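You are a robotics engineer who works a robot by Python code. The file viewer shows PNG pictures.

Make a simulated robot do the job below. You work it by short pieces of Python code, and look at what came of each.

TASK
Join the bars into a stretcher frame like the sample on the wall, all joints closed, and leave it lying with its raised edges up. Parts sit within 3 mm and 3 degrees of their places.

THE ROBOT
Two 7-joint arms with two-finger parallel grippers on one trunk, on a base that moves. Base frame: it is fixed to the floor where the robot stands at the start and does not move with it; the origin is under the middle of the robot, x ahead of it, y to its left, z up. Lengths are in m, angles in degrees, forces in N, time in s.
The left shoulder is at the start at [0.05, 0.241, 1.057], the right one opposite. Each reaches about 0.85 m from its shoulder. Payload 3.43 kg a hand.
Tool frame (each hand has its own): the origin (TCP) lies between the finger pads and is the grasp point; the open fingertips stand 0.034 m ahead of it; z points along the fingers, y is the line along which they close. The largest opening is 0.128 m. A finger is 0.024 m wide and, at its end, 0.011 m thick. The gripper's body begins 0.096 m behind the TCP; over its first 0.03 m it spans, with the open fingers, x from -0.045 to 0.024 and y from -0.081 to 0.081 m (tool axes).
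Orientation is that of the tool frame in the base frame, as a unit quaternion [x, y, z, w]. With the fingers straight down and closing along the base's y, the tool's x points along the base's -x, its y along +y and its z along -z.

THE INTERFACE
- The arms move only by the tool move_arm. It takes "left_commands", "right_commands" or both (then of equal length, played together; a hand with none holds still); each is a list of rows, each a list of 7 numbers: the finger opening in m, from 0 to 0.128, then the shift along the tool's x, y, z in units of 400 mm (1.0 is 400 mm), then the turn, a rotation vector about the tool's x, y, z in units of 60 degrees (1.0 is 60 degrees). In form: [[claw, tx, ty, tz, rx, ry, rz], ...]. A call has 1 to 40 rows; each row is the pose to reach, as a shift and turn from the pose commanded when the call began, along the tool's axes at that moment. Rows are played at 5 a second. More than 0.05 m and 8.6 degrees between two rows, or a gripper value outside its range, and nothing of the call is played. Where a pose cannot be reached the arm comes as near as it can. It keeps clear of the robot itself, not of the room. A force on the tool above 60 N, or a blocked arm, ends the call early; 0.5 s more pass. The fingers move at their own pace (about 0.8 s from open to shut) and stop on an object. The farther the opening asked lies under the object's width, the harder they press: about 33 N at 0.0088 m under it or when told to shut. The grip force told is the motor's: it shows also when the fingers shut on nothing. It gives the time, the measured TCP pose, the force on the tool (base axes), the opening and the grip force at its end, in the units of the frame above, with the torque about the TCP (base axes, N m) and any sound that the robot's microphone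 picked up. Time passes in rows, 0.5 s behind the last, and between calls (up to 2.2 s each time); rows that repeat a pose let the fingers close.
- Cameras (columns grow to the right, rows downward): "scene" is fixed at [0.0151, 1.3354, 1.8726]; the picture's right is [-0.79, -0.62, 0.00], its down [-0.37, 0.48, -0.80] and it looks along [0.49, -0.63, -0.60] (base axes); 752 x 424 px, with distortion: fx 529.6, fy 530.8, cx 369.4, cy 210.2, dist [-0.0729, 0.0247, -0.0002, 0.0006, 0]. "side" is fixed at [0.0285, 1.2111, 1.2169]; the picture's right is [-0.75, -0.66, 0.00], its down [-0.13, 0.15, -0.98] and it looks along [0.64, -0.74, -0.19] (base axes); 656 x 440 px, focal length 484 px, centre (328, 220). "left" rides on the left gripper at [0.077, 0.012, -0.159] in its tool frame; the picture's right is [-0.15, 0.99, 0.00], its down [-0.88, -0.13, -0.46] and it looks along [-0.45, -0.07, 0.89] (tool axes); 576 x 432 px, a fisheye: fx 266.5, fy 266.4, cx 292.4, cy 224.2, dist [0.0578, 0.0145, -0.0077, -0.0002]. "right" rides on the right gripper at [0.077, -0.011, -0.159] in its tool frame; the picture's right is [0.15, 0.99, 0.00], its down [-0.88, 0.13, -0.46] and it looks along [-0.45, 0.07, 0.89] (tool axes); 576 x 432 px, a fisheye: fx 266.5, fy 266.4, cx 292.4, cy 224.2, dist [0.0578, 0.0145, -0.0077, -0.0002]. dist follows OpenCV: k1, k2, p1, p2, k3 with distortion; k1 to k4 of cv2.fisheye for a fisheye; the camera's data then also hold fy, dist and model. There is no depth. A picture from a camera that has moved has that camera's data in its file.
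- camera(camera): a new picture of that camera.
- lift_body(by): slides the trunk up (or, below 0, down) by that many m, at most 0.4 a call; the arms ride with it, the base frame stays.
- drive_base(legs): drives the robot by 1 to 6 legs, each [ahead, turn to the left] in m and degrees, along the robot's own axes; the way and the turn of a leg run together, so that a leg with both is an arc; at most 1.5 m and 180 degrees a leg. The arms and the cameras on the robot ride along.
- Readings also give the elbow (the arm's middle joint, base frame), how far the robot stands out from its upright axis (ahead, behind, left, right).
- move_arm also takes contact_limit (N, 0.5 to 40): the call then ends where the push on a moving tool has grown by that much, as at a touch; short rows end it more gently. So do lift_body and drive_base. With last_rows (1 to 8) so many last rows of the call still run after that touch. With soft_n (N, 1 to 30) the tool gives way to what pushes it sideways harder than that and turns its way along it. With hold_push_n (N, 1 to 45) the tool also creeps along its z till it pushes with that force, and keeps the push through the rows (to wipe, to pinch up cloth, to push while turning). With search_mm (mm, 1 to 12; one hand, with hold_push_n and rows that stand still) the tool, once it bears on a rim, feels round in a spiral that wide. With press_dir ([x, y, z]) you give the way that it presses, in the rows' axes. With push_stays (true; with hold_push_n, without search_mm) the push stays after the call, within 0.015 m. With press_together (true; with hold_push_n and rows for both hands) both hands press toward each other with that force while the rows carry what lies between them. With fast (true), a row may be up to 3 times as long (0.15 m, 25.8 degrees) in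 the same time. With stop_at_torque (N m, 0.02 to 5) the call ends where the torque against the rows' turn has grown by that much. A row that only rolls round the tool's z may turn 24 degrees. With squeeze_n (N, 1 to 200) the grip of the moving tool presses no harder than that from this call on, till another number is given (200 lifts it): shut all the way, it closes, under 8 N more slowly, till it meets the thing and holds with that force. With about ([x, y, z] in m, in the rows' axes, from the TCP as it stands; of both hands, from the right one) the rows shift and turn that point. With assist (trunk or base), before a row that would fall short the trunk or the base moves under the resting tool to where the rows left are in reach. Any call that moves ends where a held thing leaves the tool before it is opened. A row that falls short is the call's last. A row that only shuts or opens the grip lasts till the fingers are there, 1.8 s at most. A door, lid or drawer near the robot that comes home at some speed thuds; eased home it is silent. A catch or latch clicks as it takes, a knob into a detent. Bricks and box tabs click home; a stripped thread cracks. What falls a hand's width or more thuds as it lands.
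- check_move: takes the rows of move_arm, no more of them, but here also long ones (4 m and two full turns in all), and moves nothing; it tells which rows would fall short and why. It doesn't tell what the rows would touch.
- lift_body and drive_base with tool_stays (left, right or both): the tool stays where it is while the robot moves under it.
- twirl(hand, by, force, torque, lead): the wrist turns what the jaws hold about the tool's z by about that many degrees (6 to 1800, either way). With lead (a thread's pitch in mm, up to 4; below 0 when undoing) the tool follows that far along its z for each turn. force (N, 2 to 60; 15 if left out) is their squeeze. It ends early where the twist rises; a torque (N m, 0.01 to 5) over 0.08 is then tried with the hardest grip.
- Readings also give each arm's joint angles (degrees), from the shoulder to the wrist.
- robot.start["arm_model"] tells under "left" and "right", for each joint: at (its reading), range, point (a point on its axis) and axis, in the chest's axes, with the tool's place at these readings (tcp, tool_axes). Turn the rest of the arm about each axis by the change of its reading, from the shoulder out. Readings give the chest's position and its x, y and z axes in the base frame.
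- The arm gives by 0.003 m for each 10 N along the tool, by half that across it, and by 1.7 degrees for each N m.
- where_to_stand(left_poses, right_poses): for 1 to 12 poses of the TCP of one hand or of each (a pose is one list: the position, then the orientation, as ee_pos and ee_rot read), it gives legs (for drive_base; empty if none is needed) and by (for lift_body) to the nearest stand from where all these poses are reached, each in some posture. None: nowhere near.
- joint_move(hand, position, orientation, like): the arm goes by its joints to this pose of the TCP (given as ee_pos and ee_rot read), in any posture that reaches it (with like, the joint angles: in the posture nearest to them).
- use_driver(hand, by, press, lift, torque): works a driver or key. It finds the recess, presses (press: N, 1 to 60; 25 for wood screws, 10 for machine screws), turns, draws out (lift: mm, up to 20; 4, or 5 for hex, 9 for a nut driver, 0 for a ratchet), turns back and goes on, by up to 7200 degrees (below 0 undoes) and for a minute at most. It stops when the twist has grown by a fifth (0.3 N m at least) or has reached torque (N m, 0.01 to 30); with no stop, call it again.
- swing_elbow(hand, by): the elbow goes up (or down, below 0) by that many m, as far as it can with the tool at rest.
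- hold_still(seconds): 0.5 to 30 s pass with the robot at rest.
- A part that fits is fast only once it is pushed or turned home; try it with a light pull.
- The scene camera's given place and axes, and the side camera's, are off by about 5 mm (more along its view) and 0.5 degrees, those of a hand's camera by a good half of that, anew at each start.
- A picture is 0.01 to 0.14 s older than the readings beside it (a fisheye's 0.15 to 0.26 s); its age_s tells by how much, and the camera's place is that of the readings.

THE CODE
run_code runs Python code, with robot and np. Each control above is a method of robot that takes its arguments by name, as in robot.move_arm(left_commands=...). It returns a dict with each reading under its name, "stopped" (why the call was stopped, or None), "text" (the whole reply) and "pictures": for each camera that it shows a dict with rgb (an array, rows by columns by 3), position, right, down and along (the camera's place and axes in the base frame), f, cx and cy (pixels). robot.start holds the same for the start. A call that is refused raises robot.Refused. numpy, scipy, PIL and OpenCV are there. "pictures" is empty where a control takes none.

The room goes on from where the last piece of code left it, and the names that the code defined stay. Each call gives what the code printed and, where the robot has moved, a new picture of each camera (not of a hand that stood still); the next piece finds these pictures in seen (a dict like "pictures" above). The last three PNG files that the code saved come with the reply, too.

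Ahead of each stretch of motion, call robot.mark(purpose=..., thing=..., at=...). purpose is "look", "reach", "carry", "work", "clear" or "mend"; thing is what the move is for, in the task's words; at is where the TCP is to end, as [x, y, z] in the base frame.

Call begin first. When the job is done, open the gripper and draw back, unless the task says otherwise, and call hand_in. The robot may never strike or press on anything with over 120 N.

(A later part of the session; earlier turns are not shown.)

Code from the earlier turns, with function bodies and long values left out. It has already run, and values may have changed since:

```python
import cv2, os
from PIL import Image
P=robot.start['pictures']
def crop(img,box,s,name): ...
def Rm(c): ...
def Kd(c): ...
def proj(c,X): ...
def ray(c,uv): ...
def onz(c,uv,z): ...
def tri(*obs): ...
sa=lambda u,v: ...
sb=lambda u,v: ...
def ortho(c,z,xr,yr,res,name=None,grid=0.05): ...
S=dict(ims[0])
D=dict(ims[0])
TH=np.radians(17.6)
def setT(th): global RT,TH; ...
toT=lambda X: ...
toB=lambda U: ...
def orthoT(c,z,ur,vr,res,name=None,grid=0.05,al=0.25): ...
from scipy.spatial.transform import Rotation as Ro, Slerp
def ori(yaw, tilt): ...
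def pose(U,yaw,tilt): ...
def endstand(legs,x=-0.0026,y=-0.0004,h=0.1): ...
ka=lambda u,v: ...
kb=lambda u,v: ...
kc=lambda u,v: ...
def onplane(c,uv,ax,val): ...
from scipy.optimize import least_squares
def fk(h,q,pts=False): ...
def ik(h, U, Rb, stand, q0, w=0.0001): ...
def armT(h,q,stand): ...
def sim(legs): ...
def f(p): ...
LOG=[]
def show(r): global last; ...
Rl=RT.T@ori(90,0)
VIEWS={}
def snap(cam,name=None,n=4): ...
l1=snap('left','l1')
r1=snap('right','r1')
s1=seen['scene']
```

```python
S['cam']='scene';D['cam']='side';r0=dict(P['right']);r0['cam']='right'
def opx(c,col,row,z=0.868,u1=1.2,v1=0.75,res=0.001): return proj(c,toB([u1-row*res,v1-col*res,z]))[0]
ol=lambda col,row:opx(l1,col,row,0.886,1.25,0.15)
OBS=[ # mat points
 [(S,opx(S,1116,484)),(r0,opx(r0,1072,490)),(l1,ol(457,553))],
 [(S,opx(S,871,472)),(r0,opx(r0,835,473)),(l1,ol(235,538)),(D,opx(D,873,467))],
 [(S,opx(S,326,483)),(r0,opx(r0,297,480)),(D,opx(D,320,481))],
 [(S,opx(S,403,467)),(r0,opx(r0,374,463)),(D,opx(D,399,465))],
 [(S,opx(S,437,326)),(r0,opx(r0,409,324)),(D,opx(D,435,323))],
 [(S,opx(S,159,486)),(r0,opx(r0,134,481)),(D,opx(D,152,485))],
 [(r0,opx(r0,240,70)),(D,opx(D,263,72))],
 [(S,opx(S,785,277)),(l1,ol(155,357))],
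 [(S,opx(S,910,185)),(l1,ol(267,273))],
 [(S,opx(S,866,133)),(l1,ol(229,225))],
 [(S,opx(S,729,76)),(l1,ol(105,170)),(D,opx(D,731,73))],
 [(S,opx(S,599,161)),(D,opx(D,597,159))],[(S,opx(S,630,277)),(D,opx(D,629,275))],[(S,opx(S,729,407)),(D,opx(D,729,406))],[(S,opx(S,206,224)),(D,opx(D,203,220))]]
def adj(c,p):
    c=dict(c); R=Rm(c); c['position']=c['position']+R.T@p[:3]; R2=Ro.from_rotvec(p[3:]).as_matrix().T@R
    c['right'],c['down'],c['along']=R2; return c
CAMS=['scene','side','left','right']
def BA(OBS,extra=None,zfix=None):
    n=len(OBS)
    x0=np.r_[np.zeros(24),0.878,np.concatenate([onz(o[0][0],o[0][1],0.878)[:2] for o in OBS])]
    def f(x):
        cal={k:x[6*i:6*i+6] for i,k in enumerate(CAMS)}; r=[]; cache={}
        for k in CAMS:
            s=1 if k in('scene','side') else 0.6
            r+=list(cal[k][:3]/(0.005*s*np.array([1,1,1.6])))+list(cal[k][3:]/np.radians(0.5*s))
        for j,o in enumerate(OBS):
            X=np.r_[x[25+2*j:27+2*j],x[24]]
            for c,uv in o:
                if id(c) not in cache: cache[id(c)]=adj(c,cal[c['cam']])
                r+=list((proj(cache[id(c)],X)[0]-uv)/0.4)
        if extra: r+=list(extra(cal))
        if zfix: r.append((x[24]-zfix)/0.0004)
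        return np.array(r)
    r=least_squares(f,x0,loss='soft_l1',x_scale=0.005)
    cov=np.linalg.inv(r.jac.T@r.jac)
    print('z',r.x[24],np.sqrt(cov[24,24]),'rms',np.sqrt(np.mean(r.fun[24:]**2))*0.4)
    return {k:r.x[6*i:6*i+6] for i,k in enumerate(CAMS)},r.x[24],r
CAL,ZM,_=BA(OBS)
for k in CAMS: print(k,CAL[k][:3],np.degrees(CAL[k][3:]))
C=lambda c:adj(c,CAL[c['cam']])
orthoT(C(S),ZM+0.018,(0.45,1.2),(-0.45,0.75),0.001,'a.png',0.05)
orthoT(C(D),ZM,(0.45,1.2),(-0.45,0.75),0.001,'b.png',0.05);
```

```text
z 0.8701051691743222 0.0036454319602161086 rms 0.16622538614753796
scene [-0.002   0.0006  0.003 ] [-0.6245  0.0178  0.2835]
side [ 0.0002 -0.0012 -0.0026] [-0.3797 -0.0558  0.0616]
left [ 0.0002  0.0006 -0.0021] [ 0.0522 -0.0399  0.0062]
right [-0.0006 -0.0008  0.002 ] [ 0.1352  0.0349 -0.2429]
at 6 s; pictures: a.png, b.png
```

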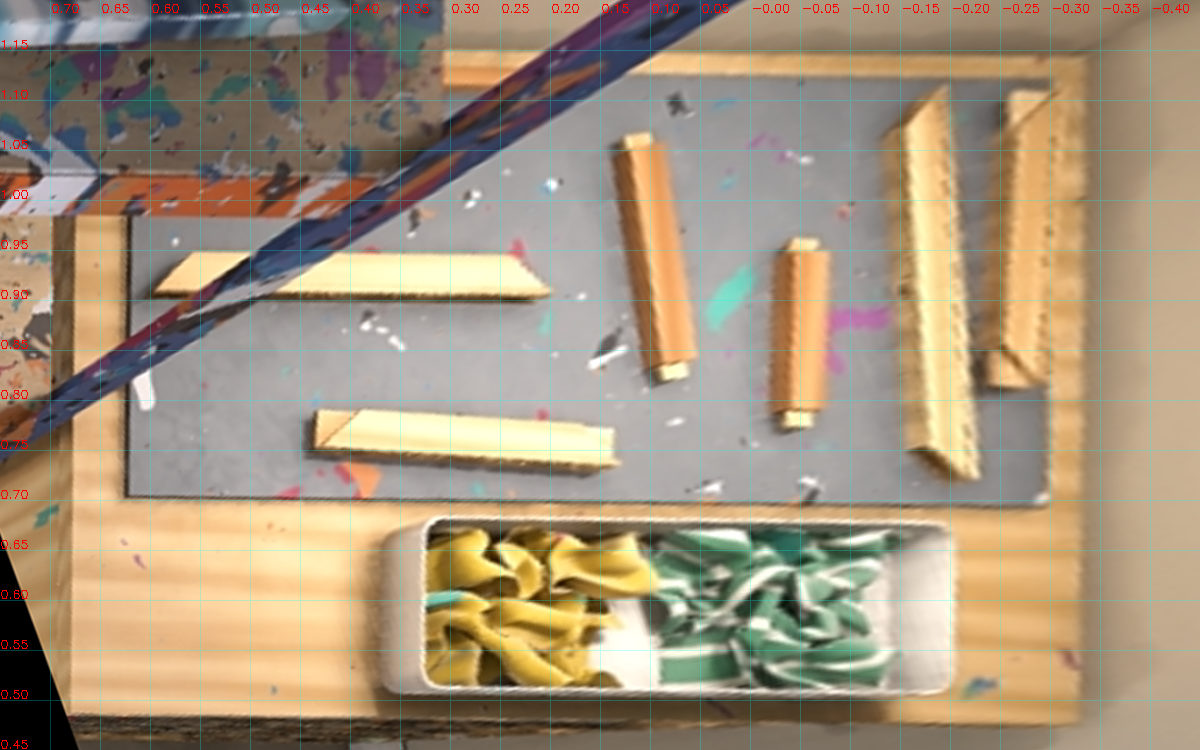

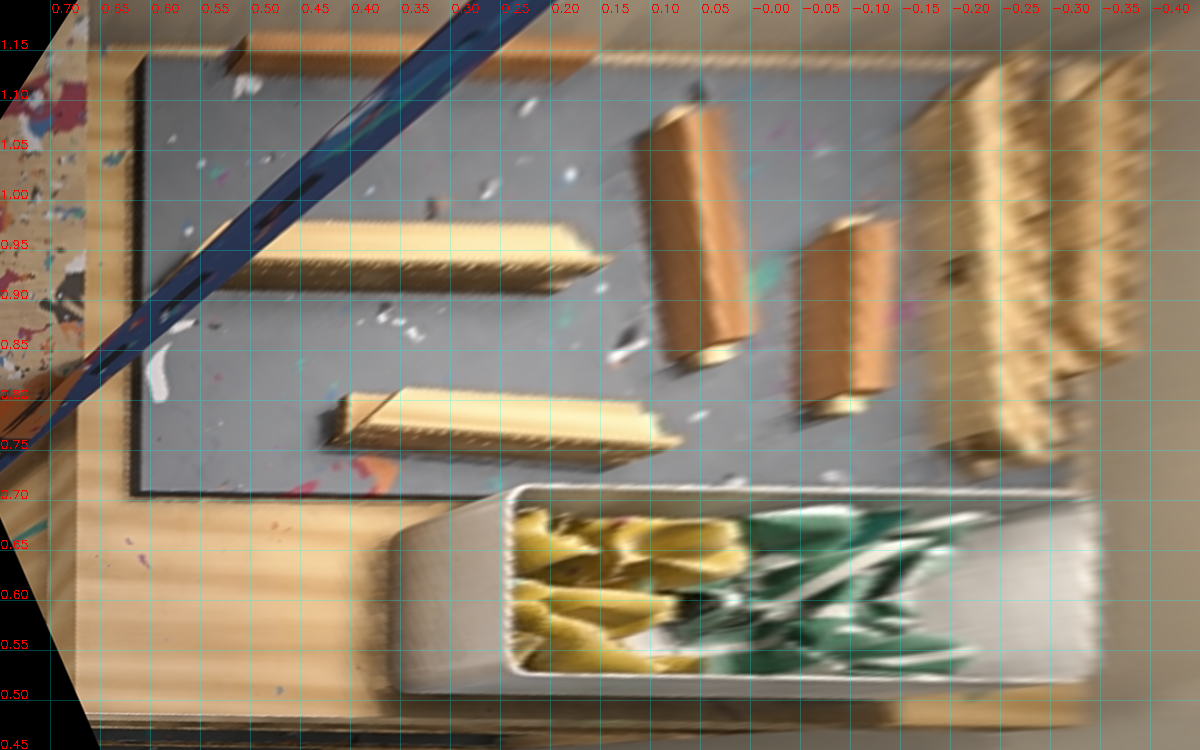

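```python
setT(np.radians(17.0))
def f(p):
    e,hd=endstand([[p[0],p[1]],[p[2],16.9-p[1]]]); return [e[0]-0.292,e[1]-0.30,(p[0]-0.14)]
p=least_squares(f,[0.1,85,0.33]).x; t2=16.9-p[1]
fr=1-22/abs(t2)
legs=[[float(p[0]),float(p[1])],[float(p[2]*fr),float(t2*fr)]]; print(legs,endstand(legs))
robot.mark(purpose='reach',thing='first long bar',at=[float(x) for x in toB([.922,.408,.906])])
show(robot.drive_base(legs=legs))
```

```text
[[0.14, 112.6190176182778], [0.2625283058918746, -73.7190176182778]] (array([0.2156, 0.2851]), np.float64(21.99999999999998))
t 18.4 stopped: stopped in leg 2: the robot was blocked (the scanner: something stands in the base's way); the commanded pose is now the measured one
left U [0.6542 0.6281 1.0691] y [-0.9209 -0.3899  0.0027] z [-0.0028 -0.0001 -1.    ] F [-0.8  0.5  0.5] T [-0.01  0.   -0.01] w 0.1279 0.0 q [109.4, 24.1, -92.5, 69.5, -75.1, 101.4, -43.3] elb [0.382 0.725 1.242]
right U [0.6313 0.4225 1.2898] y [-0.387   0.9221  0.0031] z [ 0.0018  0.0041 -1.    ] F [-0.3  0.3  0.6] T [-0.02 -0.   -0.01] w 0.1283 0.0 q [140.3, -1.2, -106.1, 42.6, 137.4, -115.7, 47.8] elb [0.53  0.178 1.38 ]
base [0.2143 0.2773] 22.9 chest [0.2156 0.2793 1.1475] out [0.621, 0.28, 0.413, 0.295]
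['stops so far: 1', "stopped in leg 2: the robot was blocked (the scanner: something stands in the base's way); the commanded pose is now the measured one"]
at 18 s; pictures: scene, right, left, side
```

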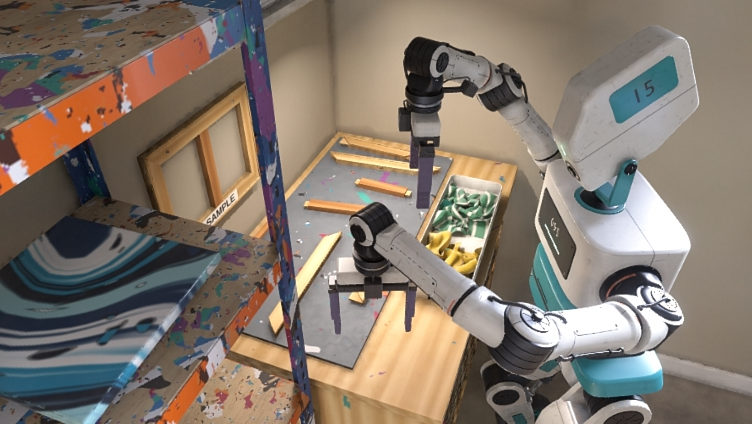

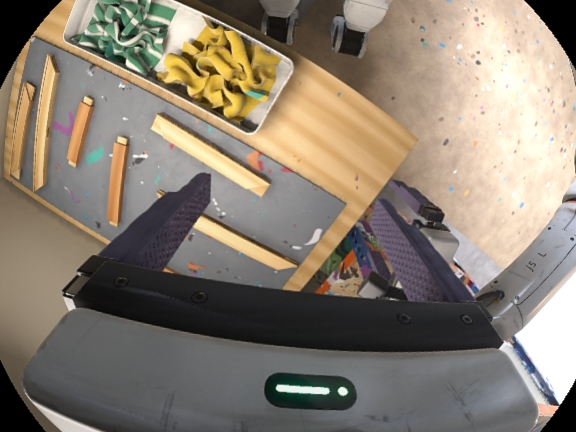

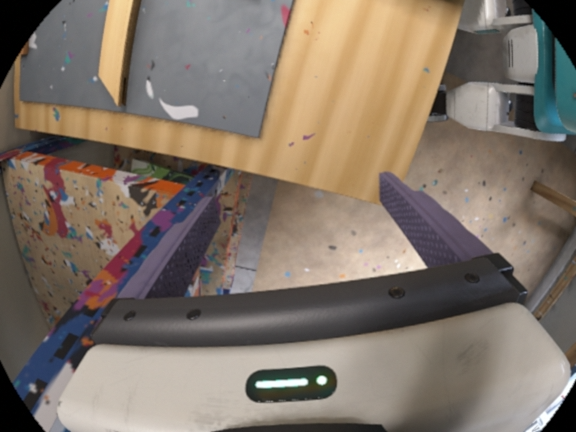

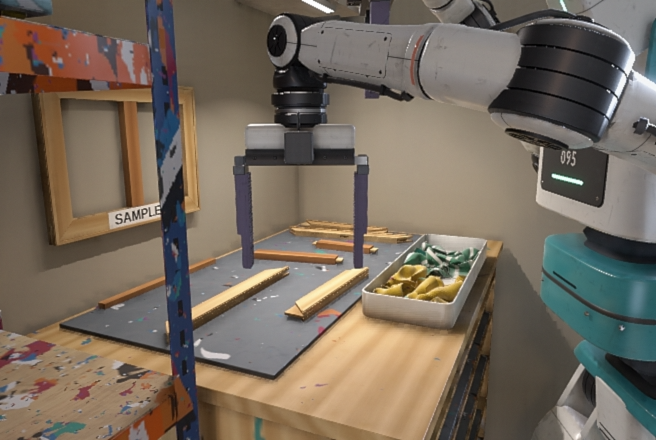

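```python
l2=snap('left','l2'); r2=snap('right','r2')
print('easel foot',toT(onz(C(l2),(535,187),0)),'post',toT(onz(C(l2),(222,170),0.0)),toT(onz(C(l2),(190,190),0.87)))
orthoT(C(r2),ZM+0.018,(0.45,1.2),(-0.45,0.75),0.001,'a.png',0.05)
orthoT(C(l2),ZM+0.018,(0.65,1.2),(0.35,0.85),0.0005,'b.png',0.05)
show(robot.drive_base(legs=[[0.0,-43.9]]))
```

```text
easel foot [-0.885   0.5322  0.    ] post [0.9141 0.9603 0.    ] [0.7872 0.7125 0.87  ]
t 20.9 stopped: None
left U [0.7726 0.2253 1.0711] y [-0.9338  0.3579  0.0015] z [-0.0009  0.0018 -1.    ] F [-1.   0.7 -0.4] T [-0.02 -0.   -0.03] w 0.1279 0.1 q [109.4, 24.1, -92.5, 69.7, -75.1, 101.4, -43.3] elb [0.647 0.489 1.242]
right U [0.6157 0.093  1.2896] y [0.3604 0.9328 0.0021] z [ 0.0025  0.0012 -1.    ] F [-0.9 -0.6  0.2] T [ 0.01 -0.    0.03] w 0.1283 0.1 q [140.3, -1.2, -106.0, 42.7, 137.3, -115.7, 47.8] elb [ 0.374 -0.011  1.38 ]
base [0.2163 0.2774] -21.1 chest [0.2156 0.2795 1.1475] out [0.621, 0.28, 0.414, 0.294]
['stops so far: 1']
at 21 s; pictures: scene, right, left, side, a.png, b.png
```

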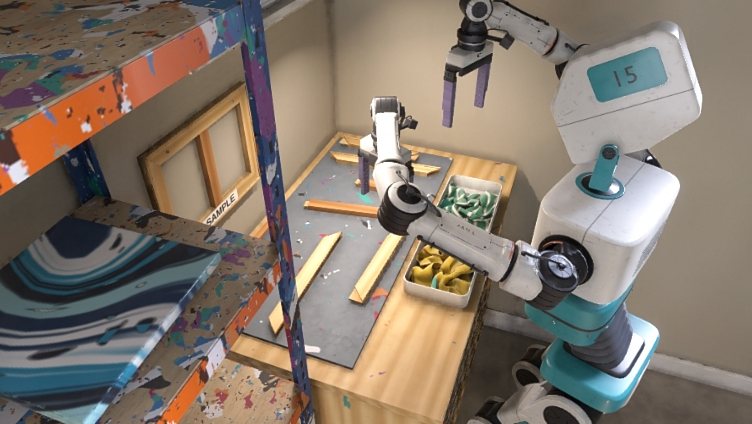

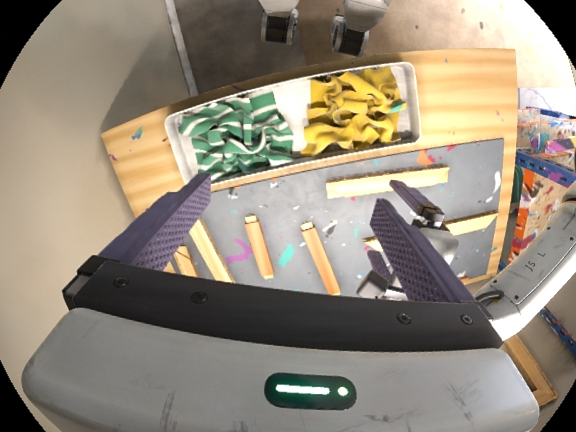

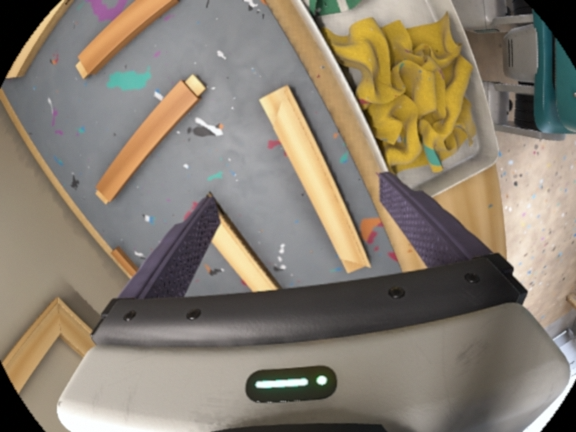

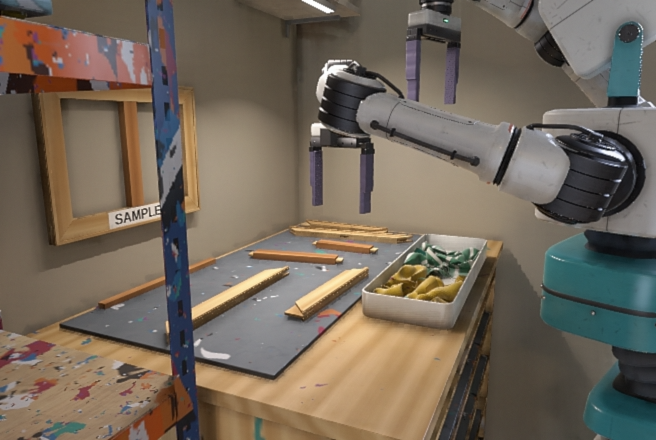

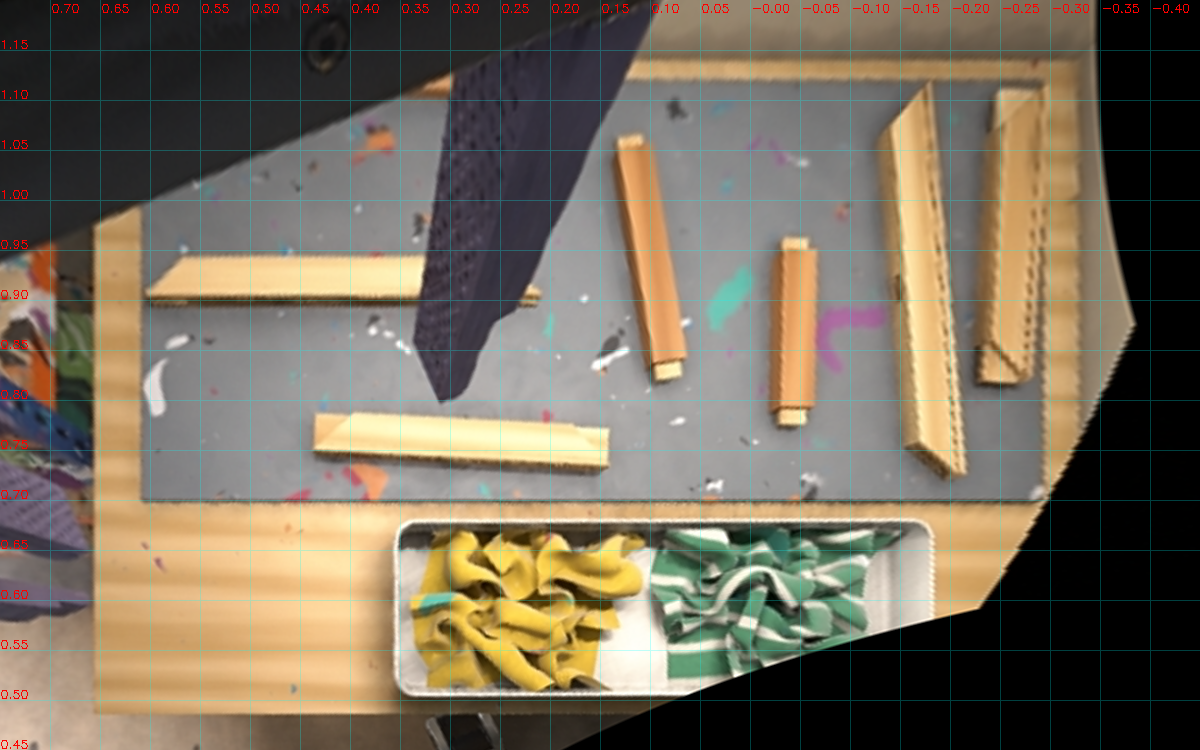

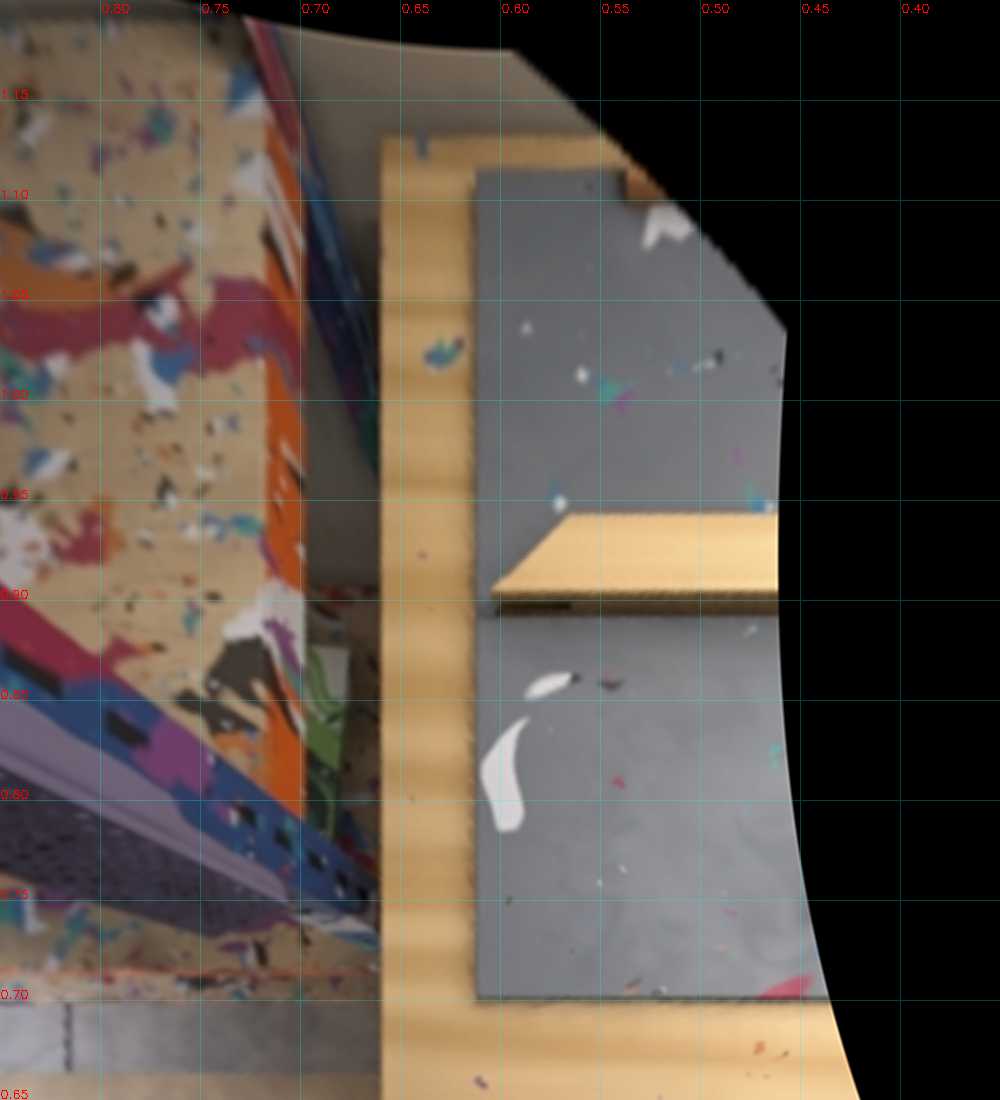

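```python
l3=snap('left','l3'); r3=snap('right','r3'); VIEWS['S']=S; VIEWS['D']=D; VIEWS['r0']=r0
def patch(c,U,z,half,res=0.0005):
    n=int(round(half/res)); g=-np.arange(-n,n+1)*res
    X,Y=np.meshgrid(U[0]+g,U[1]+g,indexing='ij')
    Pw=toB(np.stack([X.ravel(),Y.ravel(),np.full(X.size,z)],1))
    uv=proj(c,Pw).astype(np.float32); H,W=c['rgb'].shape[:2]
    if uv.min()<1 or uv[:,0].max()>W-2 or uv[:,1].max()>H-2: return None
    return cv2.remap(c['rgb'].astype(np.float32),uv[:,0].reshape(X.shape),uv[:,1].reshape(X.shape),cv2.INTER_CUBIC)
def pixsize(c,U,z):
    p=proj(c,toB([[U[0],U[1],z],[U[0]+.001,U[1],z],[U[0],U[1]+.001,z]])); J=np.array([p[1]-p[0],p[2]-p[0]]); return 1/np.linalg.svd(J)[1].min()
FEAT=[]
def addf(name,pts):
    for p in pts: FEAT.append((name,np.array(p[:2],float),p[2] if len(p)>2 else 0.01))
addf('l3',[(129,79,.03),(207,127,.022),(216,176),(148,219),(186,166),(158,94),(220,55),(250,3),(75,181,.014),(273,144,.008),(344,158),(281,249,.012),(213,271,.012),(53,112,.015),(369,228,.016),(183,215,.008),(60,152)])
addf('l2',[(178,112,.026),(150,88,.018),(69,82),(187,67),(285,14,.012),(66,58,.014),(50,75),(33,40,.013)])
addf('l1',[(105,25,.01),(178,165,.014),(93,195,.028),(125,255,.03),(62,222)])
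addf('r2',[(92,72,.014),(122,95,.014),(66,173),(195,267,.02)])
def collect(names,thr=0.85):
    OB=[]
    for name,uv,half in FEAT:
        c0=VIEWS[name]; U=toT(onz(C(c0),uv,ZM)); ref=patch(C(c0),U,ZM,half)
        if ref is None: continue
        o=[(c0,uv)]
        for n in names:
            if n==name: continue
            c=C(VIEWS[n]); 
            if (toB(U)-c['position'])@c['along']<0: continue
            p=patch(c,U,ZM,half+0.008)
            if p is None or pixsize(c,U,ZM)>9: continue
            ps=pixsize(c,U,ZM); sg=max(0.5,np.sqrt(max(ps**2-pixsize(C(c0),U,ZM)**2,0))*0.8)
            m=cv2.matchTemplate(p,cv2.GaussianBlur(ref,(0,0),sg),cv2.TM_CCOEFF_NORMED); i,j=np.unravel_index(m.argmax(),m.shape)
            if m[i,j]<thr or min(i,j)==0 or max(i,j)==m.shape[0]-1: continue
            di=0.5*(m[i-1,j]-m[i+1,j])/(m[i-1,j]-2*m[i,j]+m[i+1,j]); dj=0.5*(m[i,j-1]-m[i,j+1])/(m[i,j-1]-2*m[i,j]+m[i,j+1])
            U2=U+np.array([-(i+di-16)*.0005,-(j+dj-16)*.0005,0]); o.append((VIEWS[n],proj(c,toB(U2))[0]))
        if len(o)>1: OB.append(o)
    return OB
for it in range(2):
    OB=collect(list(VIEWS)); print([len(o) for o in OB])
    CAL,ZM,rr=BA(OB+OBS[2:7])
for k in CAMS: print(k,CAL[k][:3],np.degrees(CAL[k][3:]))
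orthoT(C(l3),ZM+0.018,(0.68,1.16),(0.0,0.55),0.0004,'a.png',0.02,0.15);
```

```text
[5, 5, 4, 4, 5, 2, 5, 4, 2, 6, 3, 3, 7, 2, 4, 4, 4, 4, 4, 6, 3, 3, 3, 5, 4, 3, 5, 3, 6, 4, 3]
z 0.869457771339478 0.002890938721137173 rms 0.25529003391508154
[5, 5, 4, 4, 5, 2, 5, 4, 3, 6, 3, 3, 7, 2, 4, 4, 4, 4, 4, 6, 3, 3, 3, 5, 5, 3, 5, 3, 6, 4, 3]
z 0.8694721716307143 0.002902469975528041 rms 0.2534671149096025
scene [ 0.0013  0.0019 -0.0034] [-0.6408 -0.3263  0.2138]
side [ 0.0005  0.0018 -0.0039] [-0.2906 -0.3937  0.0612]
left [-0.0019  0.005   0.0009] [ 0.0267 -0.1973 -0.0744]
right [0.0038 0.0011 0.0019] [-0.0373 -0.0494 -0.449 ]
at 21 s; pictures: a.png
```

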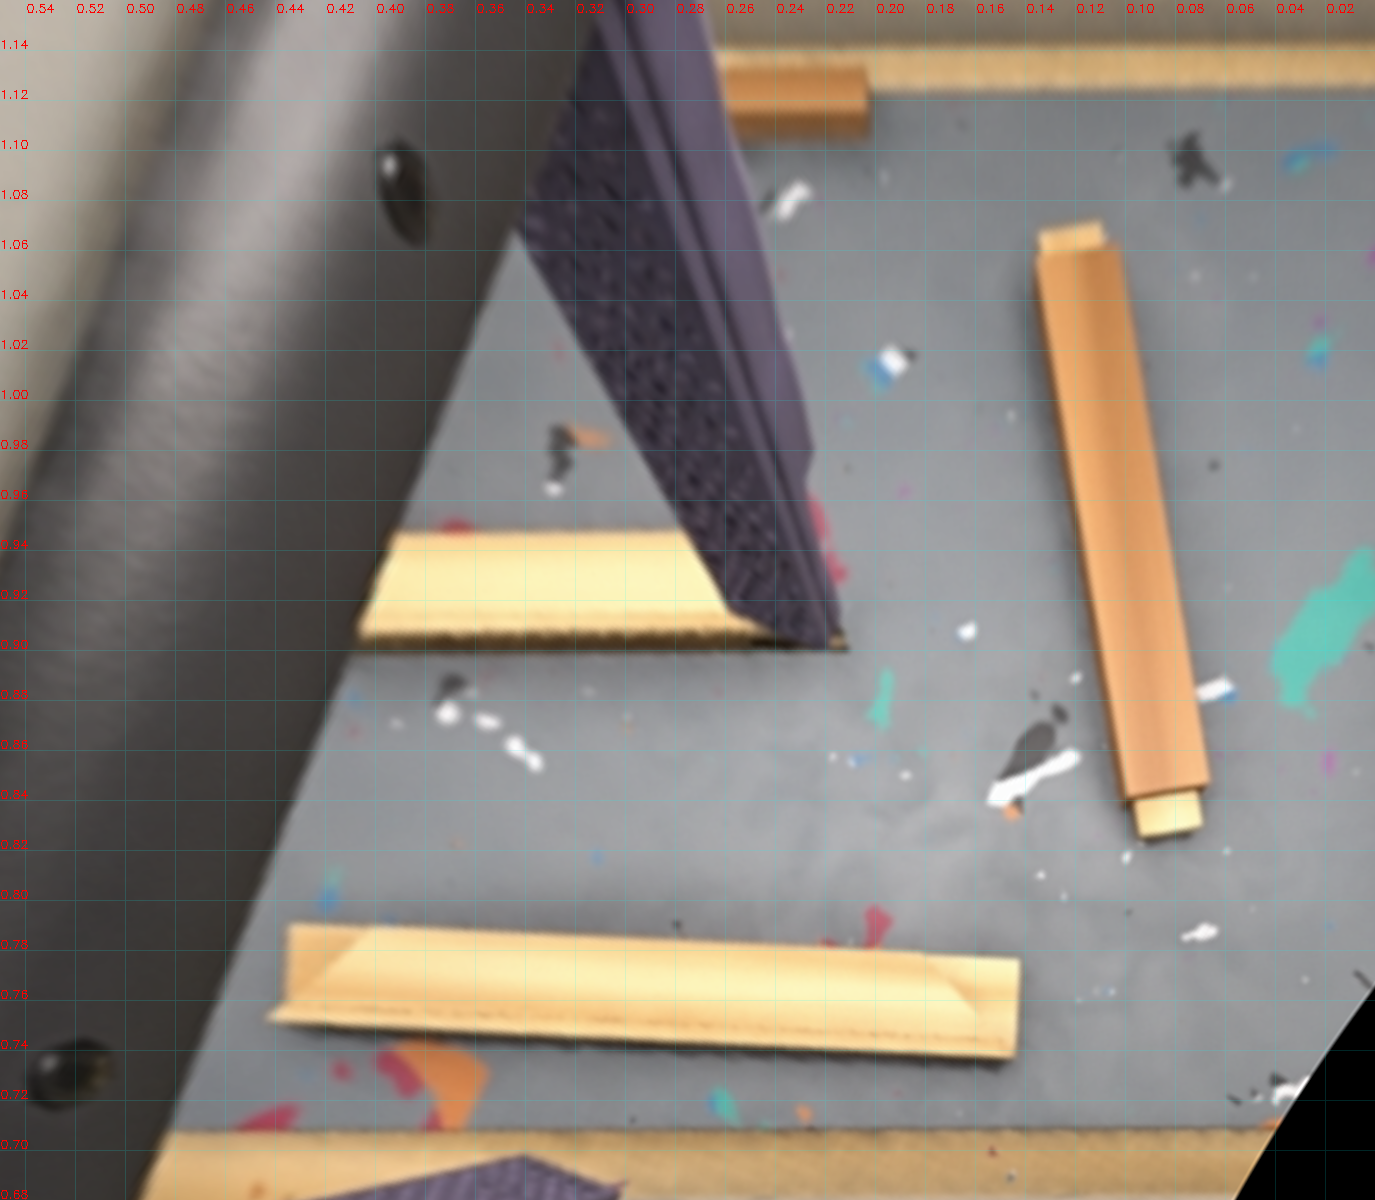

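```python
from scipy.ndimage import gaussian_filter1d
CMD={}; CLAW={'left':0.128,'right':0.128}
def meas(h): return toT(last[h+'_ee_pos']),Ro.from_quat(last[h+'_ee_rot']).as_matrix()
def cur(h): return CMD[h] if h in CMD else meas(h)
def row(h,U,Rb,claw):
    U0,Rb0=cur(h)
    return [float(claw)]+[float(x) for x in Rb0.T@toB(np.array(U)-U0)/0.4]+[float(x) for x in Ro.from_matrix(Rb0.T@Rb).as_rotvec(degrees=True)/60]
def path(h,wps,step=0.035,astep=7.0,n=None,sm=0.05):
    # wps: (U,Rb,claw); rounded corners, eased ends
    U0,Rb0=cur(h); W=[(U0,Rb0,CLAW[h])]
    for w in wps: W.append((np.array(w[0],float),W[-1][1] if w[1] is None else w[1],W[-1][2] if w[2] is None else w[2]))
    d=[max(np.linalg.norm(b[0]-a[0])/step,np.degrees(Ro.from_matrix(a[1].T@b[1]).magnitude())/astep,1e-3) for a,b in zip(W,W[1:])]
    s=np.r_[0,np.cumsum(d)]; g=np.linspace(0,s[-1],401)
    Pp=np.stack([np.interp(g,s,[w[0][k] for w in W]) for k in range(3)],1)
    if len(W)>2:
        E=np.r_[2*Pp[0]-Pp[:0:-1],Pp,2*Pp[-1]-Pp[-2::-1]]; Pp=gaussian_filter1d(E,min(400*sm,400*0.6/s[-1]),axis=0)[400:801]
    if n is None: n=max(2,int(np.ceil(s[-1]+2)))
    v=np.minimum(1,np.minimum(np.arange(1,n+1),np.arange(n,0,-1))/3.); t=np.minimum(np.cumsum(v)/v.sum(),1)*s[-1]
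    sl=Slerp(s,Ro.from_matrix([w[1] for w in W]))
    return [(np.array([np.interp(x,g,Pp[:,k]) for k in range(3)]),sl(x).as_matrix(),np.interp(x,s,[w[2] for w in W])) for x in t]
def play(check=False,**kw):
    ps={h:kw.pop(h) for h in ['left','right'] if h in kw}
    n=max(len(p) for p in ps.values()); ps={h:p+[p[-1]]*(n-len(p)) for h,p in ps.items()}
    args={h+'_commands':[row(h,*w) for w in p] for h,p in ps.items()}
    if check:
        r=robot.check_move(**args); print(n,r['text']); return r
    r=robot.move_arm(**args,**kw); show(r)
    for h,p in ps.items():
        CLAW[h]=p[-1][2]
        if r['stopped'] or 'commanded pose is now' in r['text'] or any(k in kw for k in('soft_n','hold_push_n')): CMD.pop(h,None)
        else: CMD[h]=(p[-1][0],p[-1][1])
    return r
def hold(h,claw=None,n=1):
    U,Rb=cur(h); return [(U,Rb,CLAW[h] if claw is None else claw)]*n
def mark(p,t,U): robot.mark(purpose=p,thing=t,at=[float(x) for x in toB(U)])
p=path('left',[([.925,.408,.965],ori(90.3,0),0.075)])
play(True,left=p)
play(True,left=p+[([.925,.408,.905],ori(90.3,0),0.075),([.925,.408,.95],ori(90.3,0),0.075),([.92,.39,.95],ori(180,0),0.075),([.92,.375,.95],ori(270,0),0.075),([.93,.375,.905],ori(270,0),0.075)])
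```

```text
10 every row is in reach
15 left hand would fall short: row 14, 15 (row 14: joint 7 at its end (1 is at the shoulder); short by 0.003 m and 65.0 degrees; another posture of the arm reaches the last pose; with assist the robot looks for a place from which the rows are in reach)
at 21 s; pictures: scene, side
```

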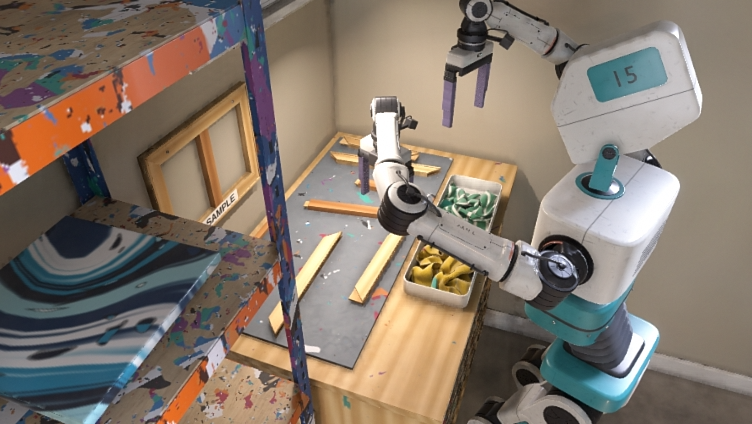

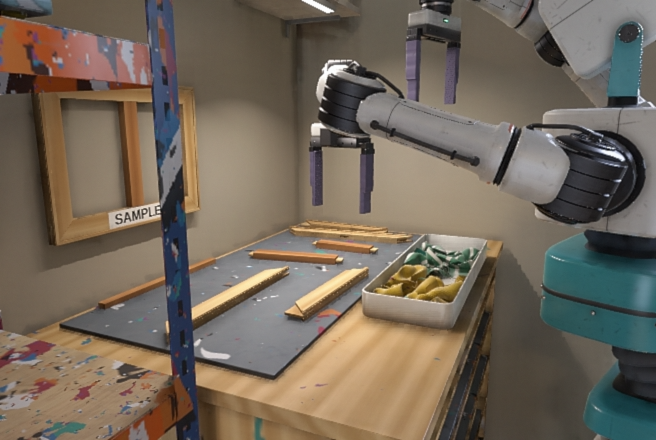

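```python
mark('reach','first long bar',[.925,.408,.906])
play(left=p)
l4=snap('left','l4')
OB=collect(list(VIEWS)); CAL,ZM,rr=BA(OB+OBS[2:7])
for k in CAMS: print(k,CAL[k][:3],np.degrees(CAL[k][3:]))
orthoT(C(l4),ZM+0.018,(0.72,1.16),(0.15,0.65),0.0004,'a.png',0.02,0.15);
def fingers(c,box,s,name):
    p,R,w=c['ee']; x0,y0,x1,y1=box
    im=np.array(Image.fromarray(c['rgb'][y0:y1,x0:x1]).resize(((x1-x0)*s,(y1-y0)*s),Image.LANCZOS))
    for sg in(-1,1):
        for pt in [(.012,w/2,.034),(-.012,w/2,.034),(.012,w/2+.011,.034),(.012,w/2,0),(-.012,w/2,0),(-.012,w/2,-.034),(.012,w/2,-.034)]:
            uv=proj(C(c),p+R@np.array([pt[0],sg*pt[1],pt[2]]))[0]
            cv2.circle(im,(int((uv[0]-x0+.5)*s),int((uv[1]-y0+.5)*s)),2,(255,0,0),-1)
    Image.fromarray(im).save(name)
fingers(l4,(190,150,420,290),6,'b.png')
```

```text
t 23.6 stopped: None
left U [0.9237 0.4065 0.9636] y [-1.     -0.0027 -0.0012] z [ 0.0012 -0.0016 -1.    ] F [ 0.2 -0.4  0.5] T [ 0.02 -0.02 -0.01] w 0.0738 0.1 q [97.8, 34.1, -96.8, 42.5, -83.8, 93.0, -60.6] elb [0.655 0.537 1.181]
right U [0.6152 0.0926 1.2891] y [0.3623 0.9321 0.0021] z [ 0.0025  0.0012 -1.    ] F [-0.2  0.2  1. ] T [ 0.04 -0.01  0.01] w 0.1283 0.0 q [140.3, -1.2, -106.0, 42.7, 137.3, -115.7, 47.8] elb [ 0.374 -0.011  1.38 ]
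base [0.2163 0.2774] -21.1 chest [0.2156 0.2793 1.1475] out [0.684, 0.28, 0.459, 0.295]
["left joints allow a turn about the tool's z of: [110.0, -230.0]", 'stops so far: 1']
z 0.8695411825656233 0.002934162522168246 rms 0.25342330443896616
scene [ 0.0013  0.002  -0.0039] [-0.6254 -0.3339  0.2569]
side [-0.      0.0016 -0.0041] [-0.2898 -0.3801  0.0771]
left [-0.0014  0.0061  0.0013] [ 0.1605 -0.3289 -0.0257]
right [0.0038 0.0014 0.0016] [-0.0416 -0.0705 -0.4371]
at 24 s; pictures: scene, left, side, a.png, b.png
```

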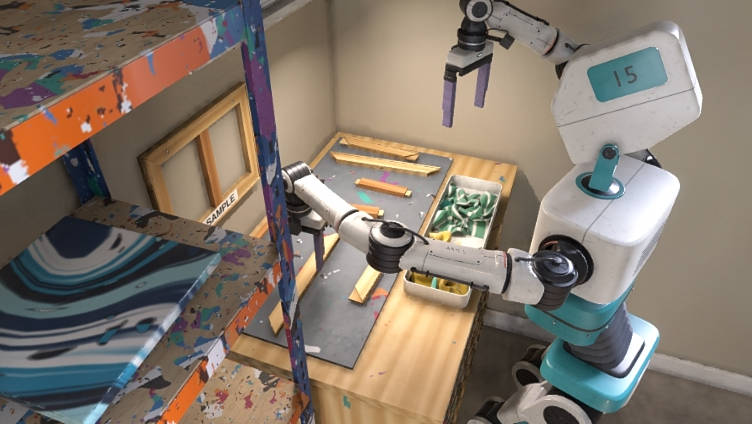

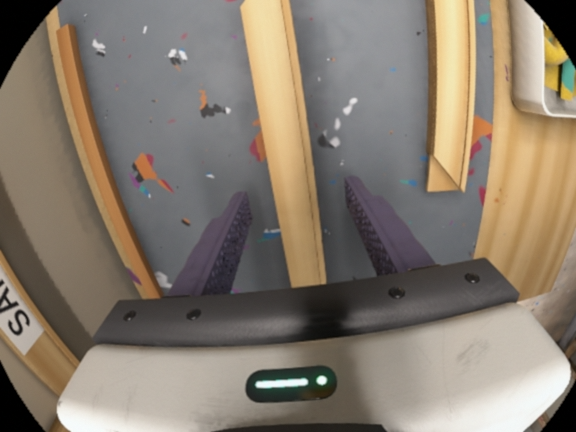

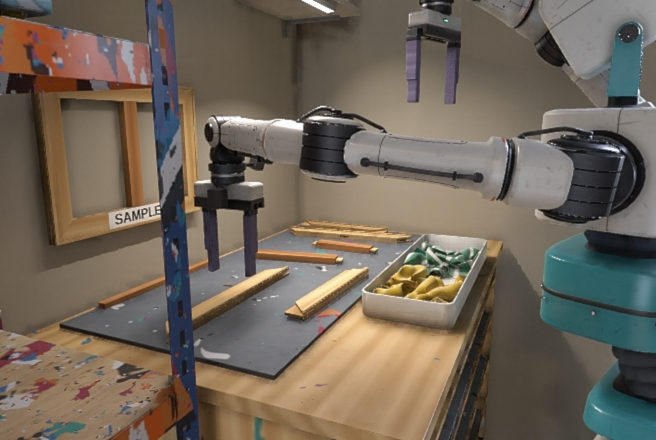

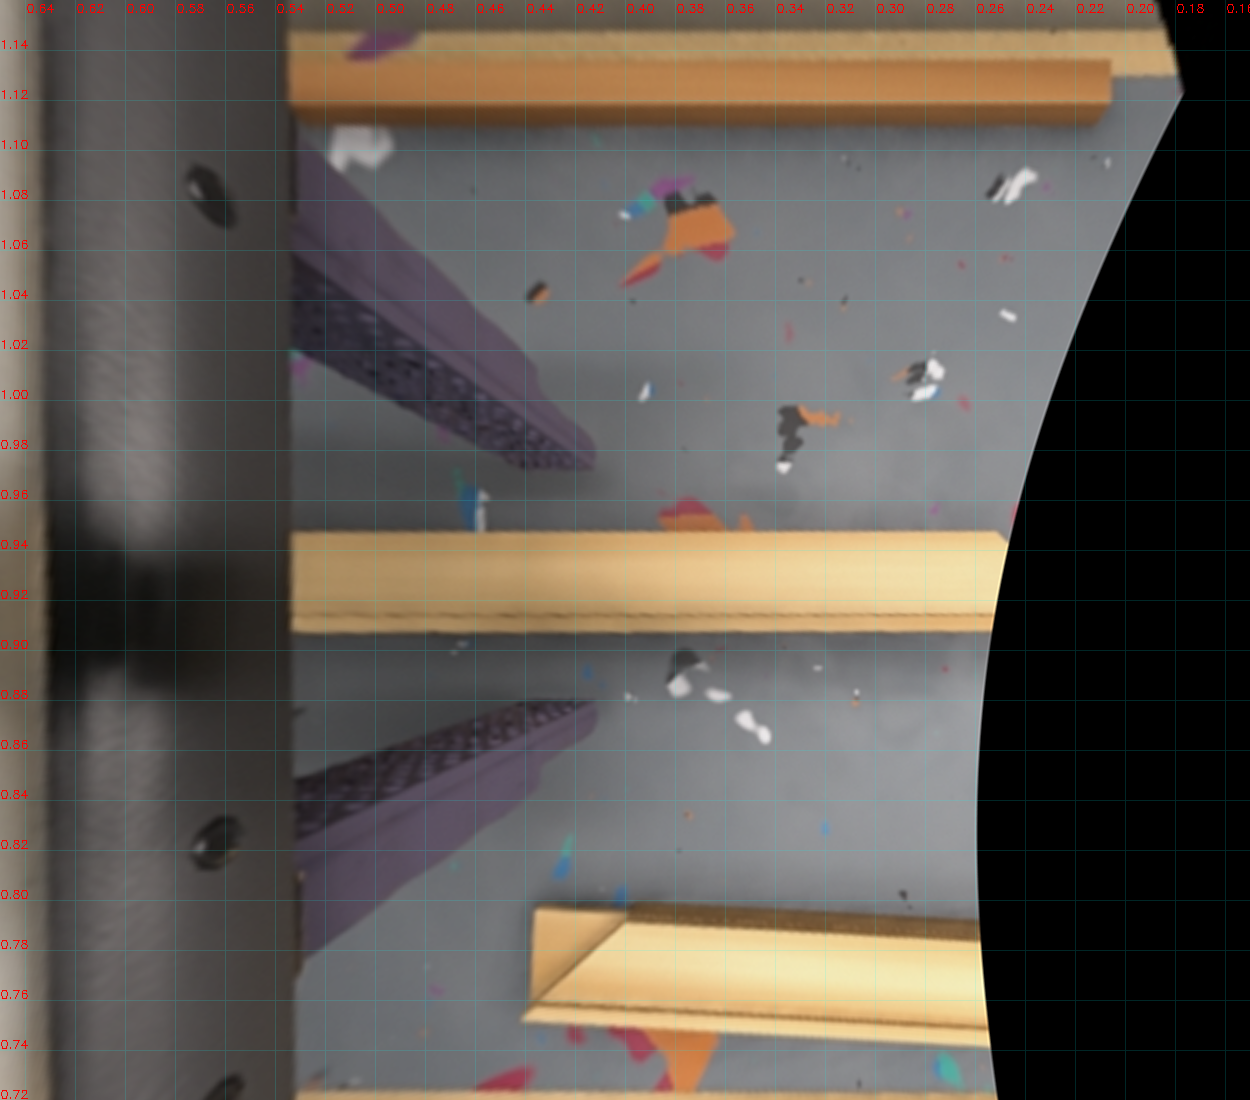

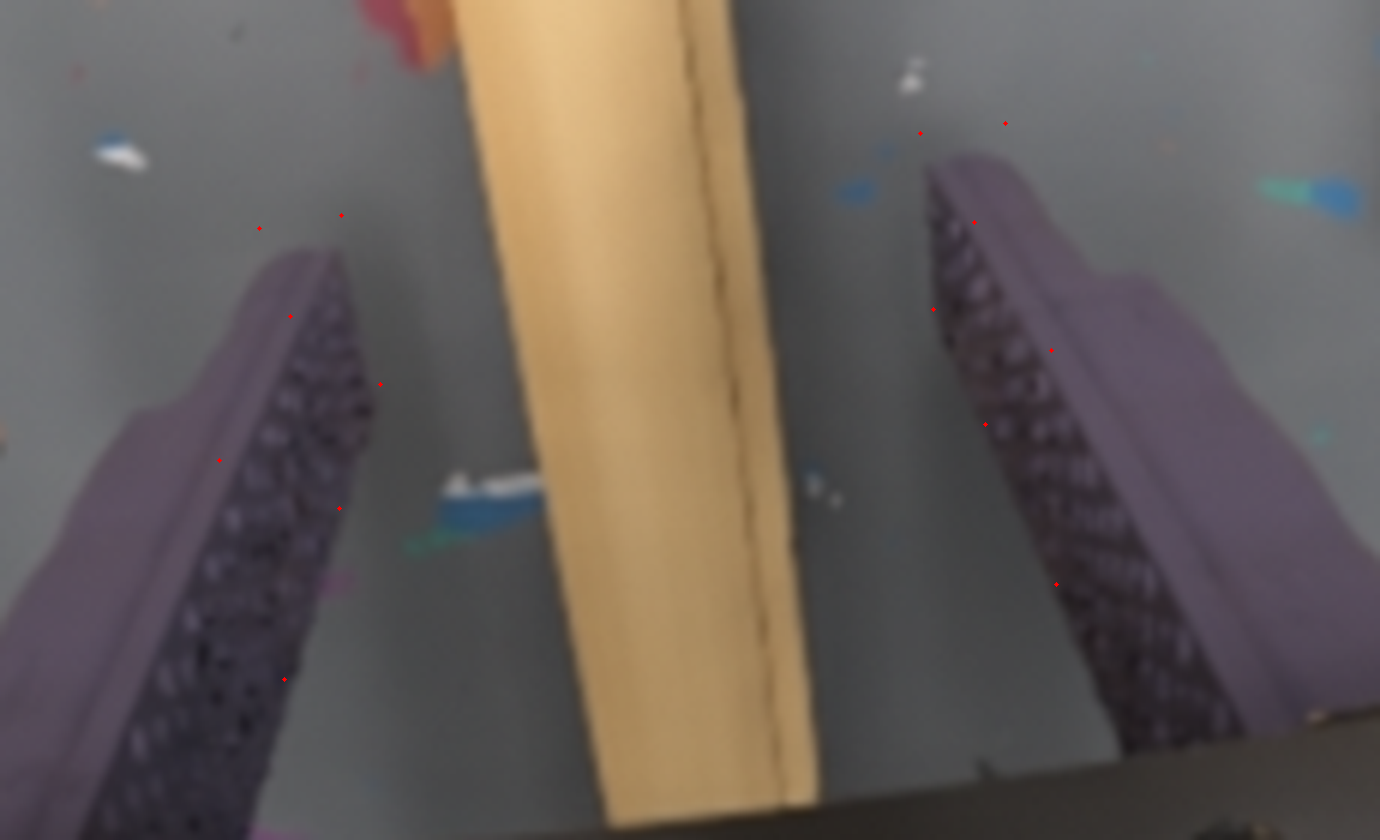

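```python
fb=lambda u,v:np.array((190+(u+.5)/6-.5,150+(v+.5)/6-.5))
w=0.0738
FING={'left':[((.012,-w/2,.034),fb(340,248)),((-.012,-w/2,.034),fb(375,415)),((.012,w/2,.034),fb(926,165)),((-.012,w/2,.034),fb(938,338))],'right':[]}
def toolcam(c):
    p,R,w=c['ee']; d=dict(c); d['position']=R.T@(c['position']-p)
    for k in('right','down','along'): d[k]=R.T@c[k]
    return d
for n in ['l1','l2','l3','l4','r1','r2','r3']: print(n,toolcam(VIEWS[n])['position'],toolcam(VIEWS[n])['along'],toolcam(VIEWS[n])['right'])
addf('l4',[(148,172,.028),(210,104,.016),(177,56,.012),(99,46,.014),(210,176),(185,222),(349,106,.012),(329,141,.01),(409,182,.01),(145,29,.008)])
fingers(r3,(160,150,440,290),5,'b.png')
```

```text
l1 [ 0.0753  0.0125 -0.1586] [-0.449  -0.0675  0.8909] [-0.1455  0.9893  0.0017]
l2 [ 0.077   0.0128 -0.159 ] [-0.451  -0.0658  0.8901] [-0.146   0.9892 -0.0009]
l3 [ 0.0771  0.011  -0.1568] [-0.4504 -0.0639  0.8905] [-0.1455  0.9894 -0.0026]
l4 [ 0.0764  0.0109 -0.1568] [-0.4512 -0.067   0.8899] [-0.146   0.9894  0.0004]
r1 [ 0.0762 -0.0118 -0.1592] [-0.4504  0.0649  0.8905] [0.1447 0.9895 0.001 ]
r2 [ 0.0757 -0.0114 -0.1589] [-0.4495  0.0674  0.8908] [0.1496 0.9888 0.0008]
r3 [ 0.0777 -0.0115 -0.1577] [-0.4506  0.0664  0.8903] [0.1476 0.989  0.001 ]
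at 24 s; pictures: b.png
```

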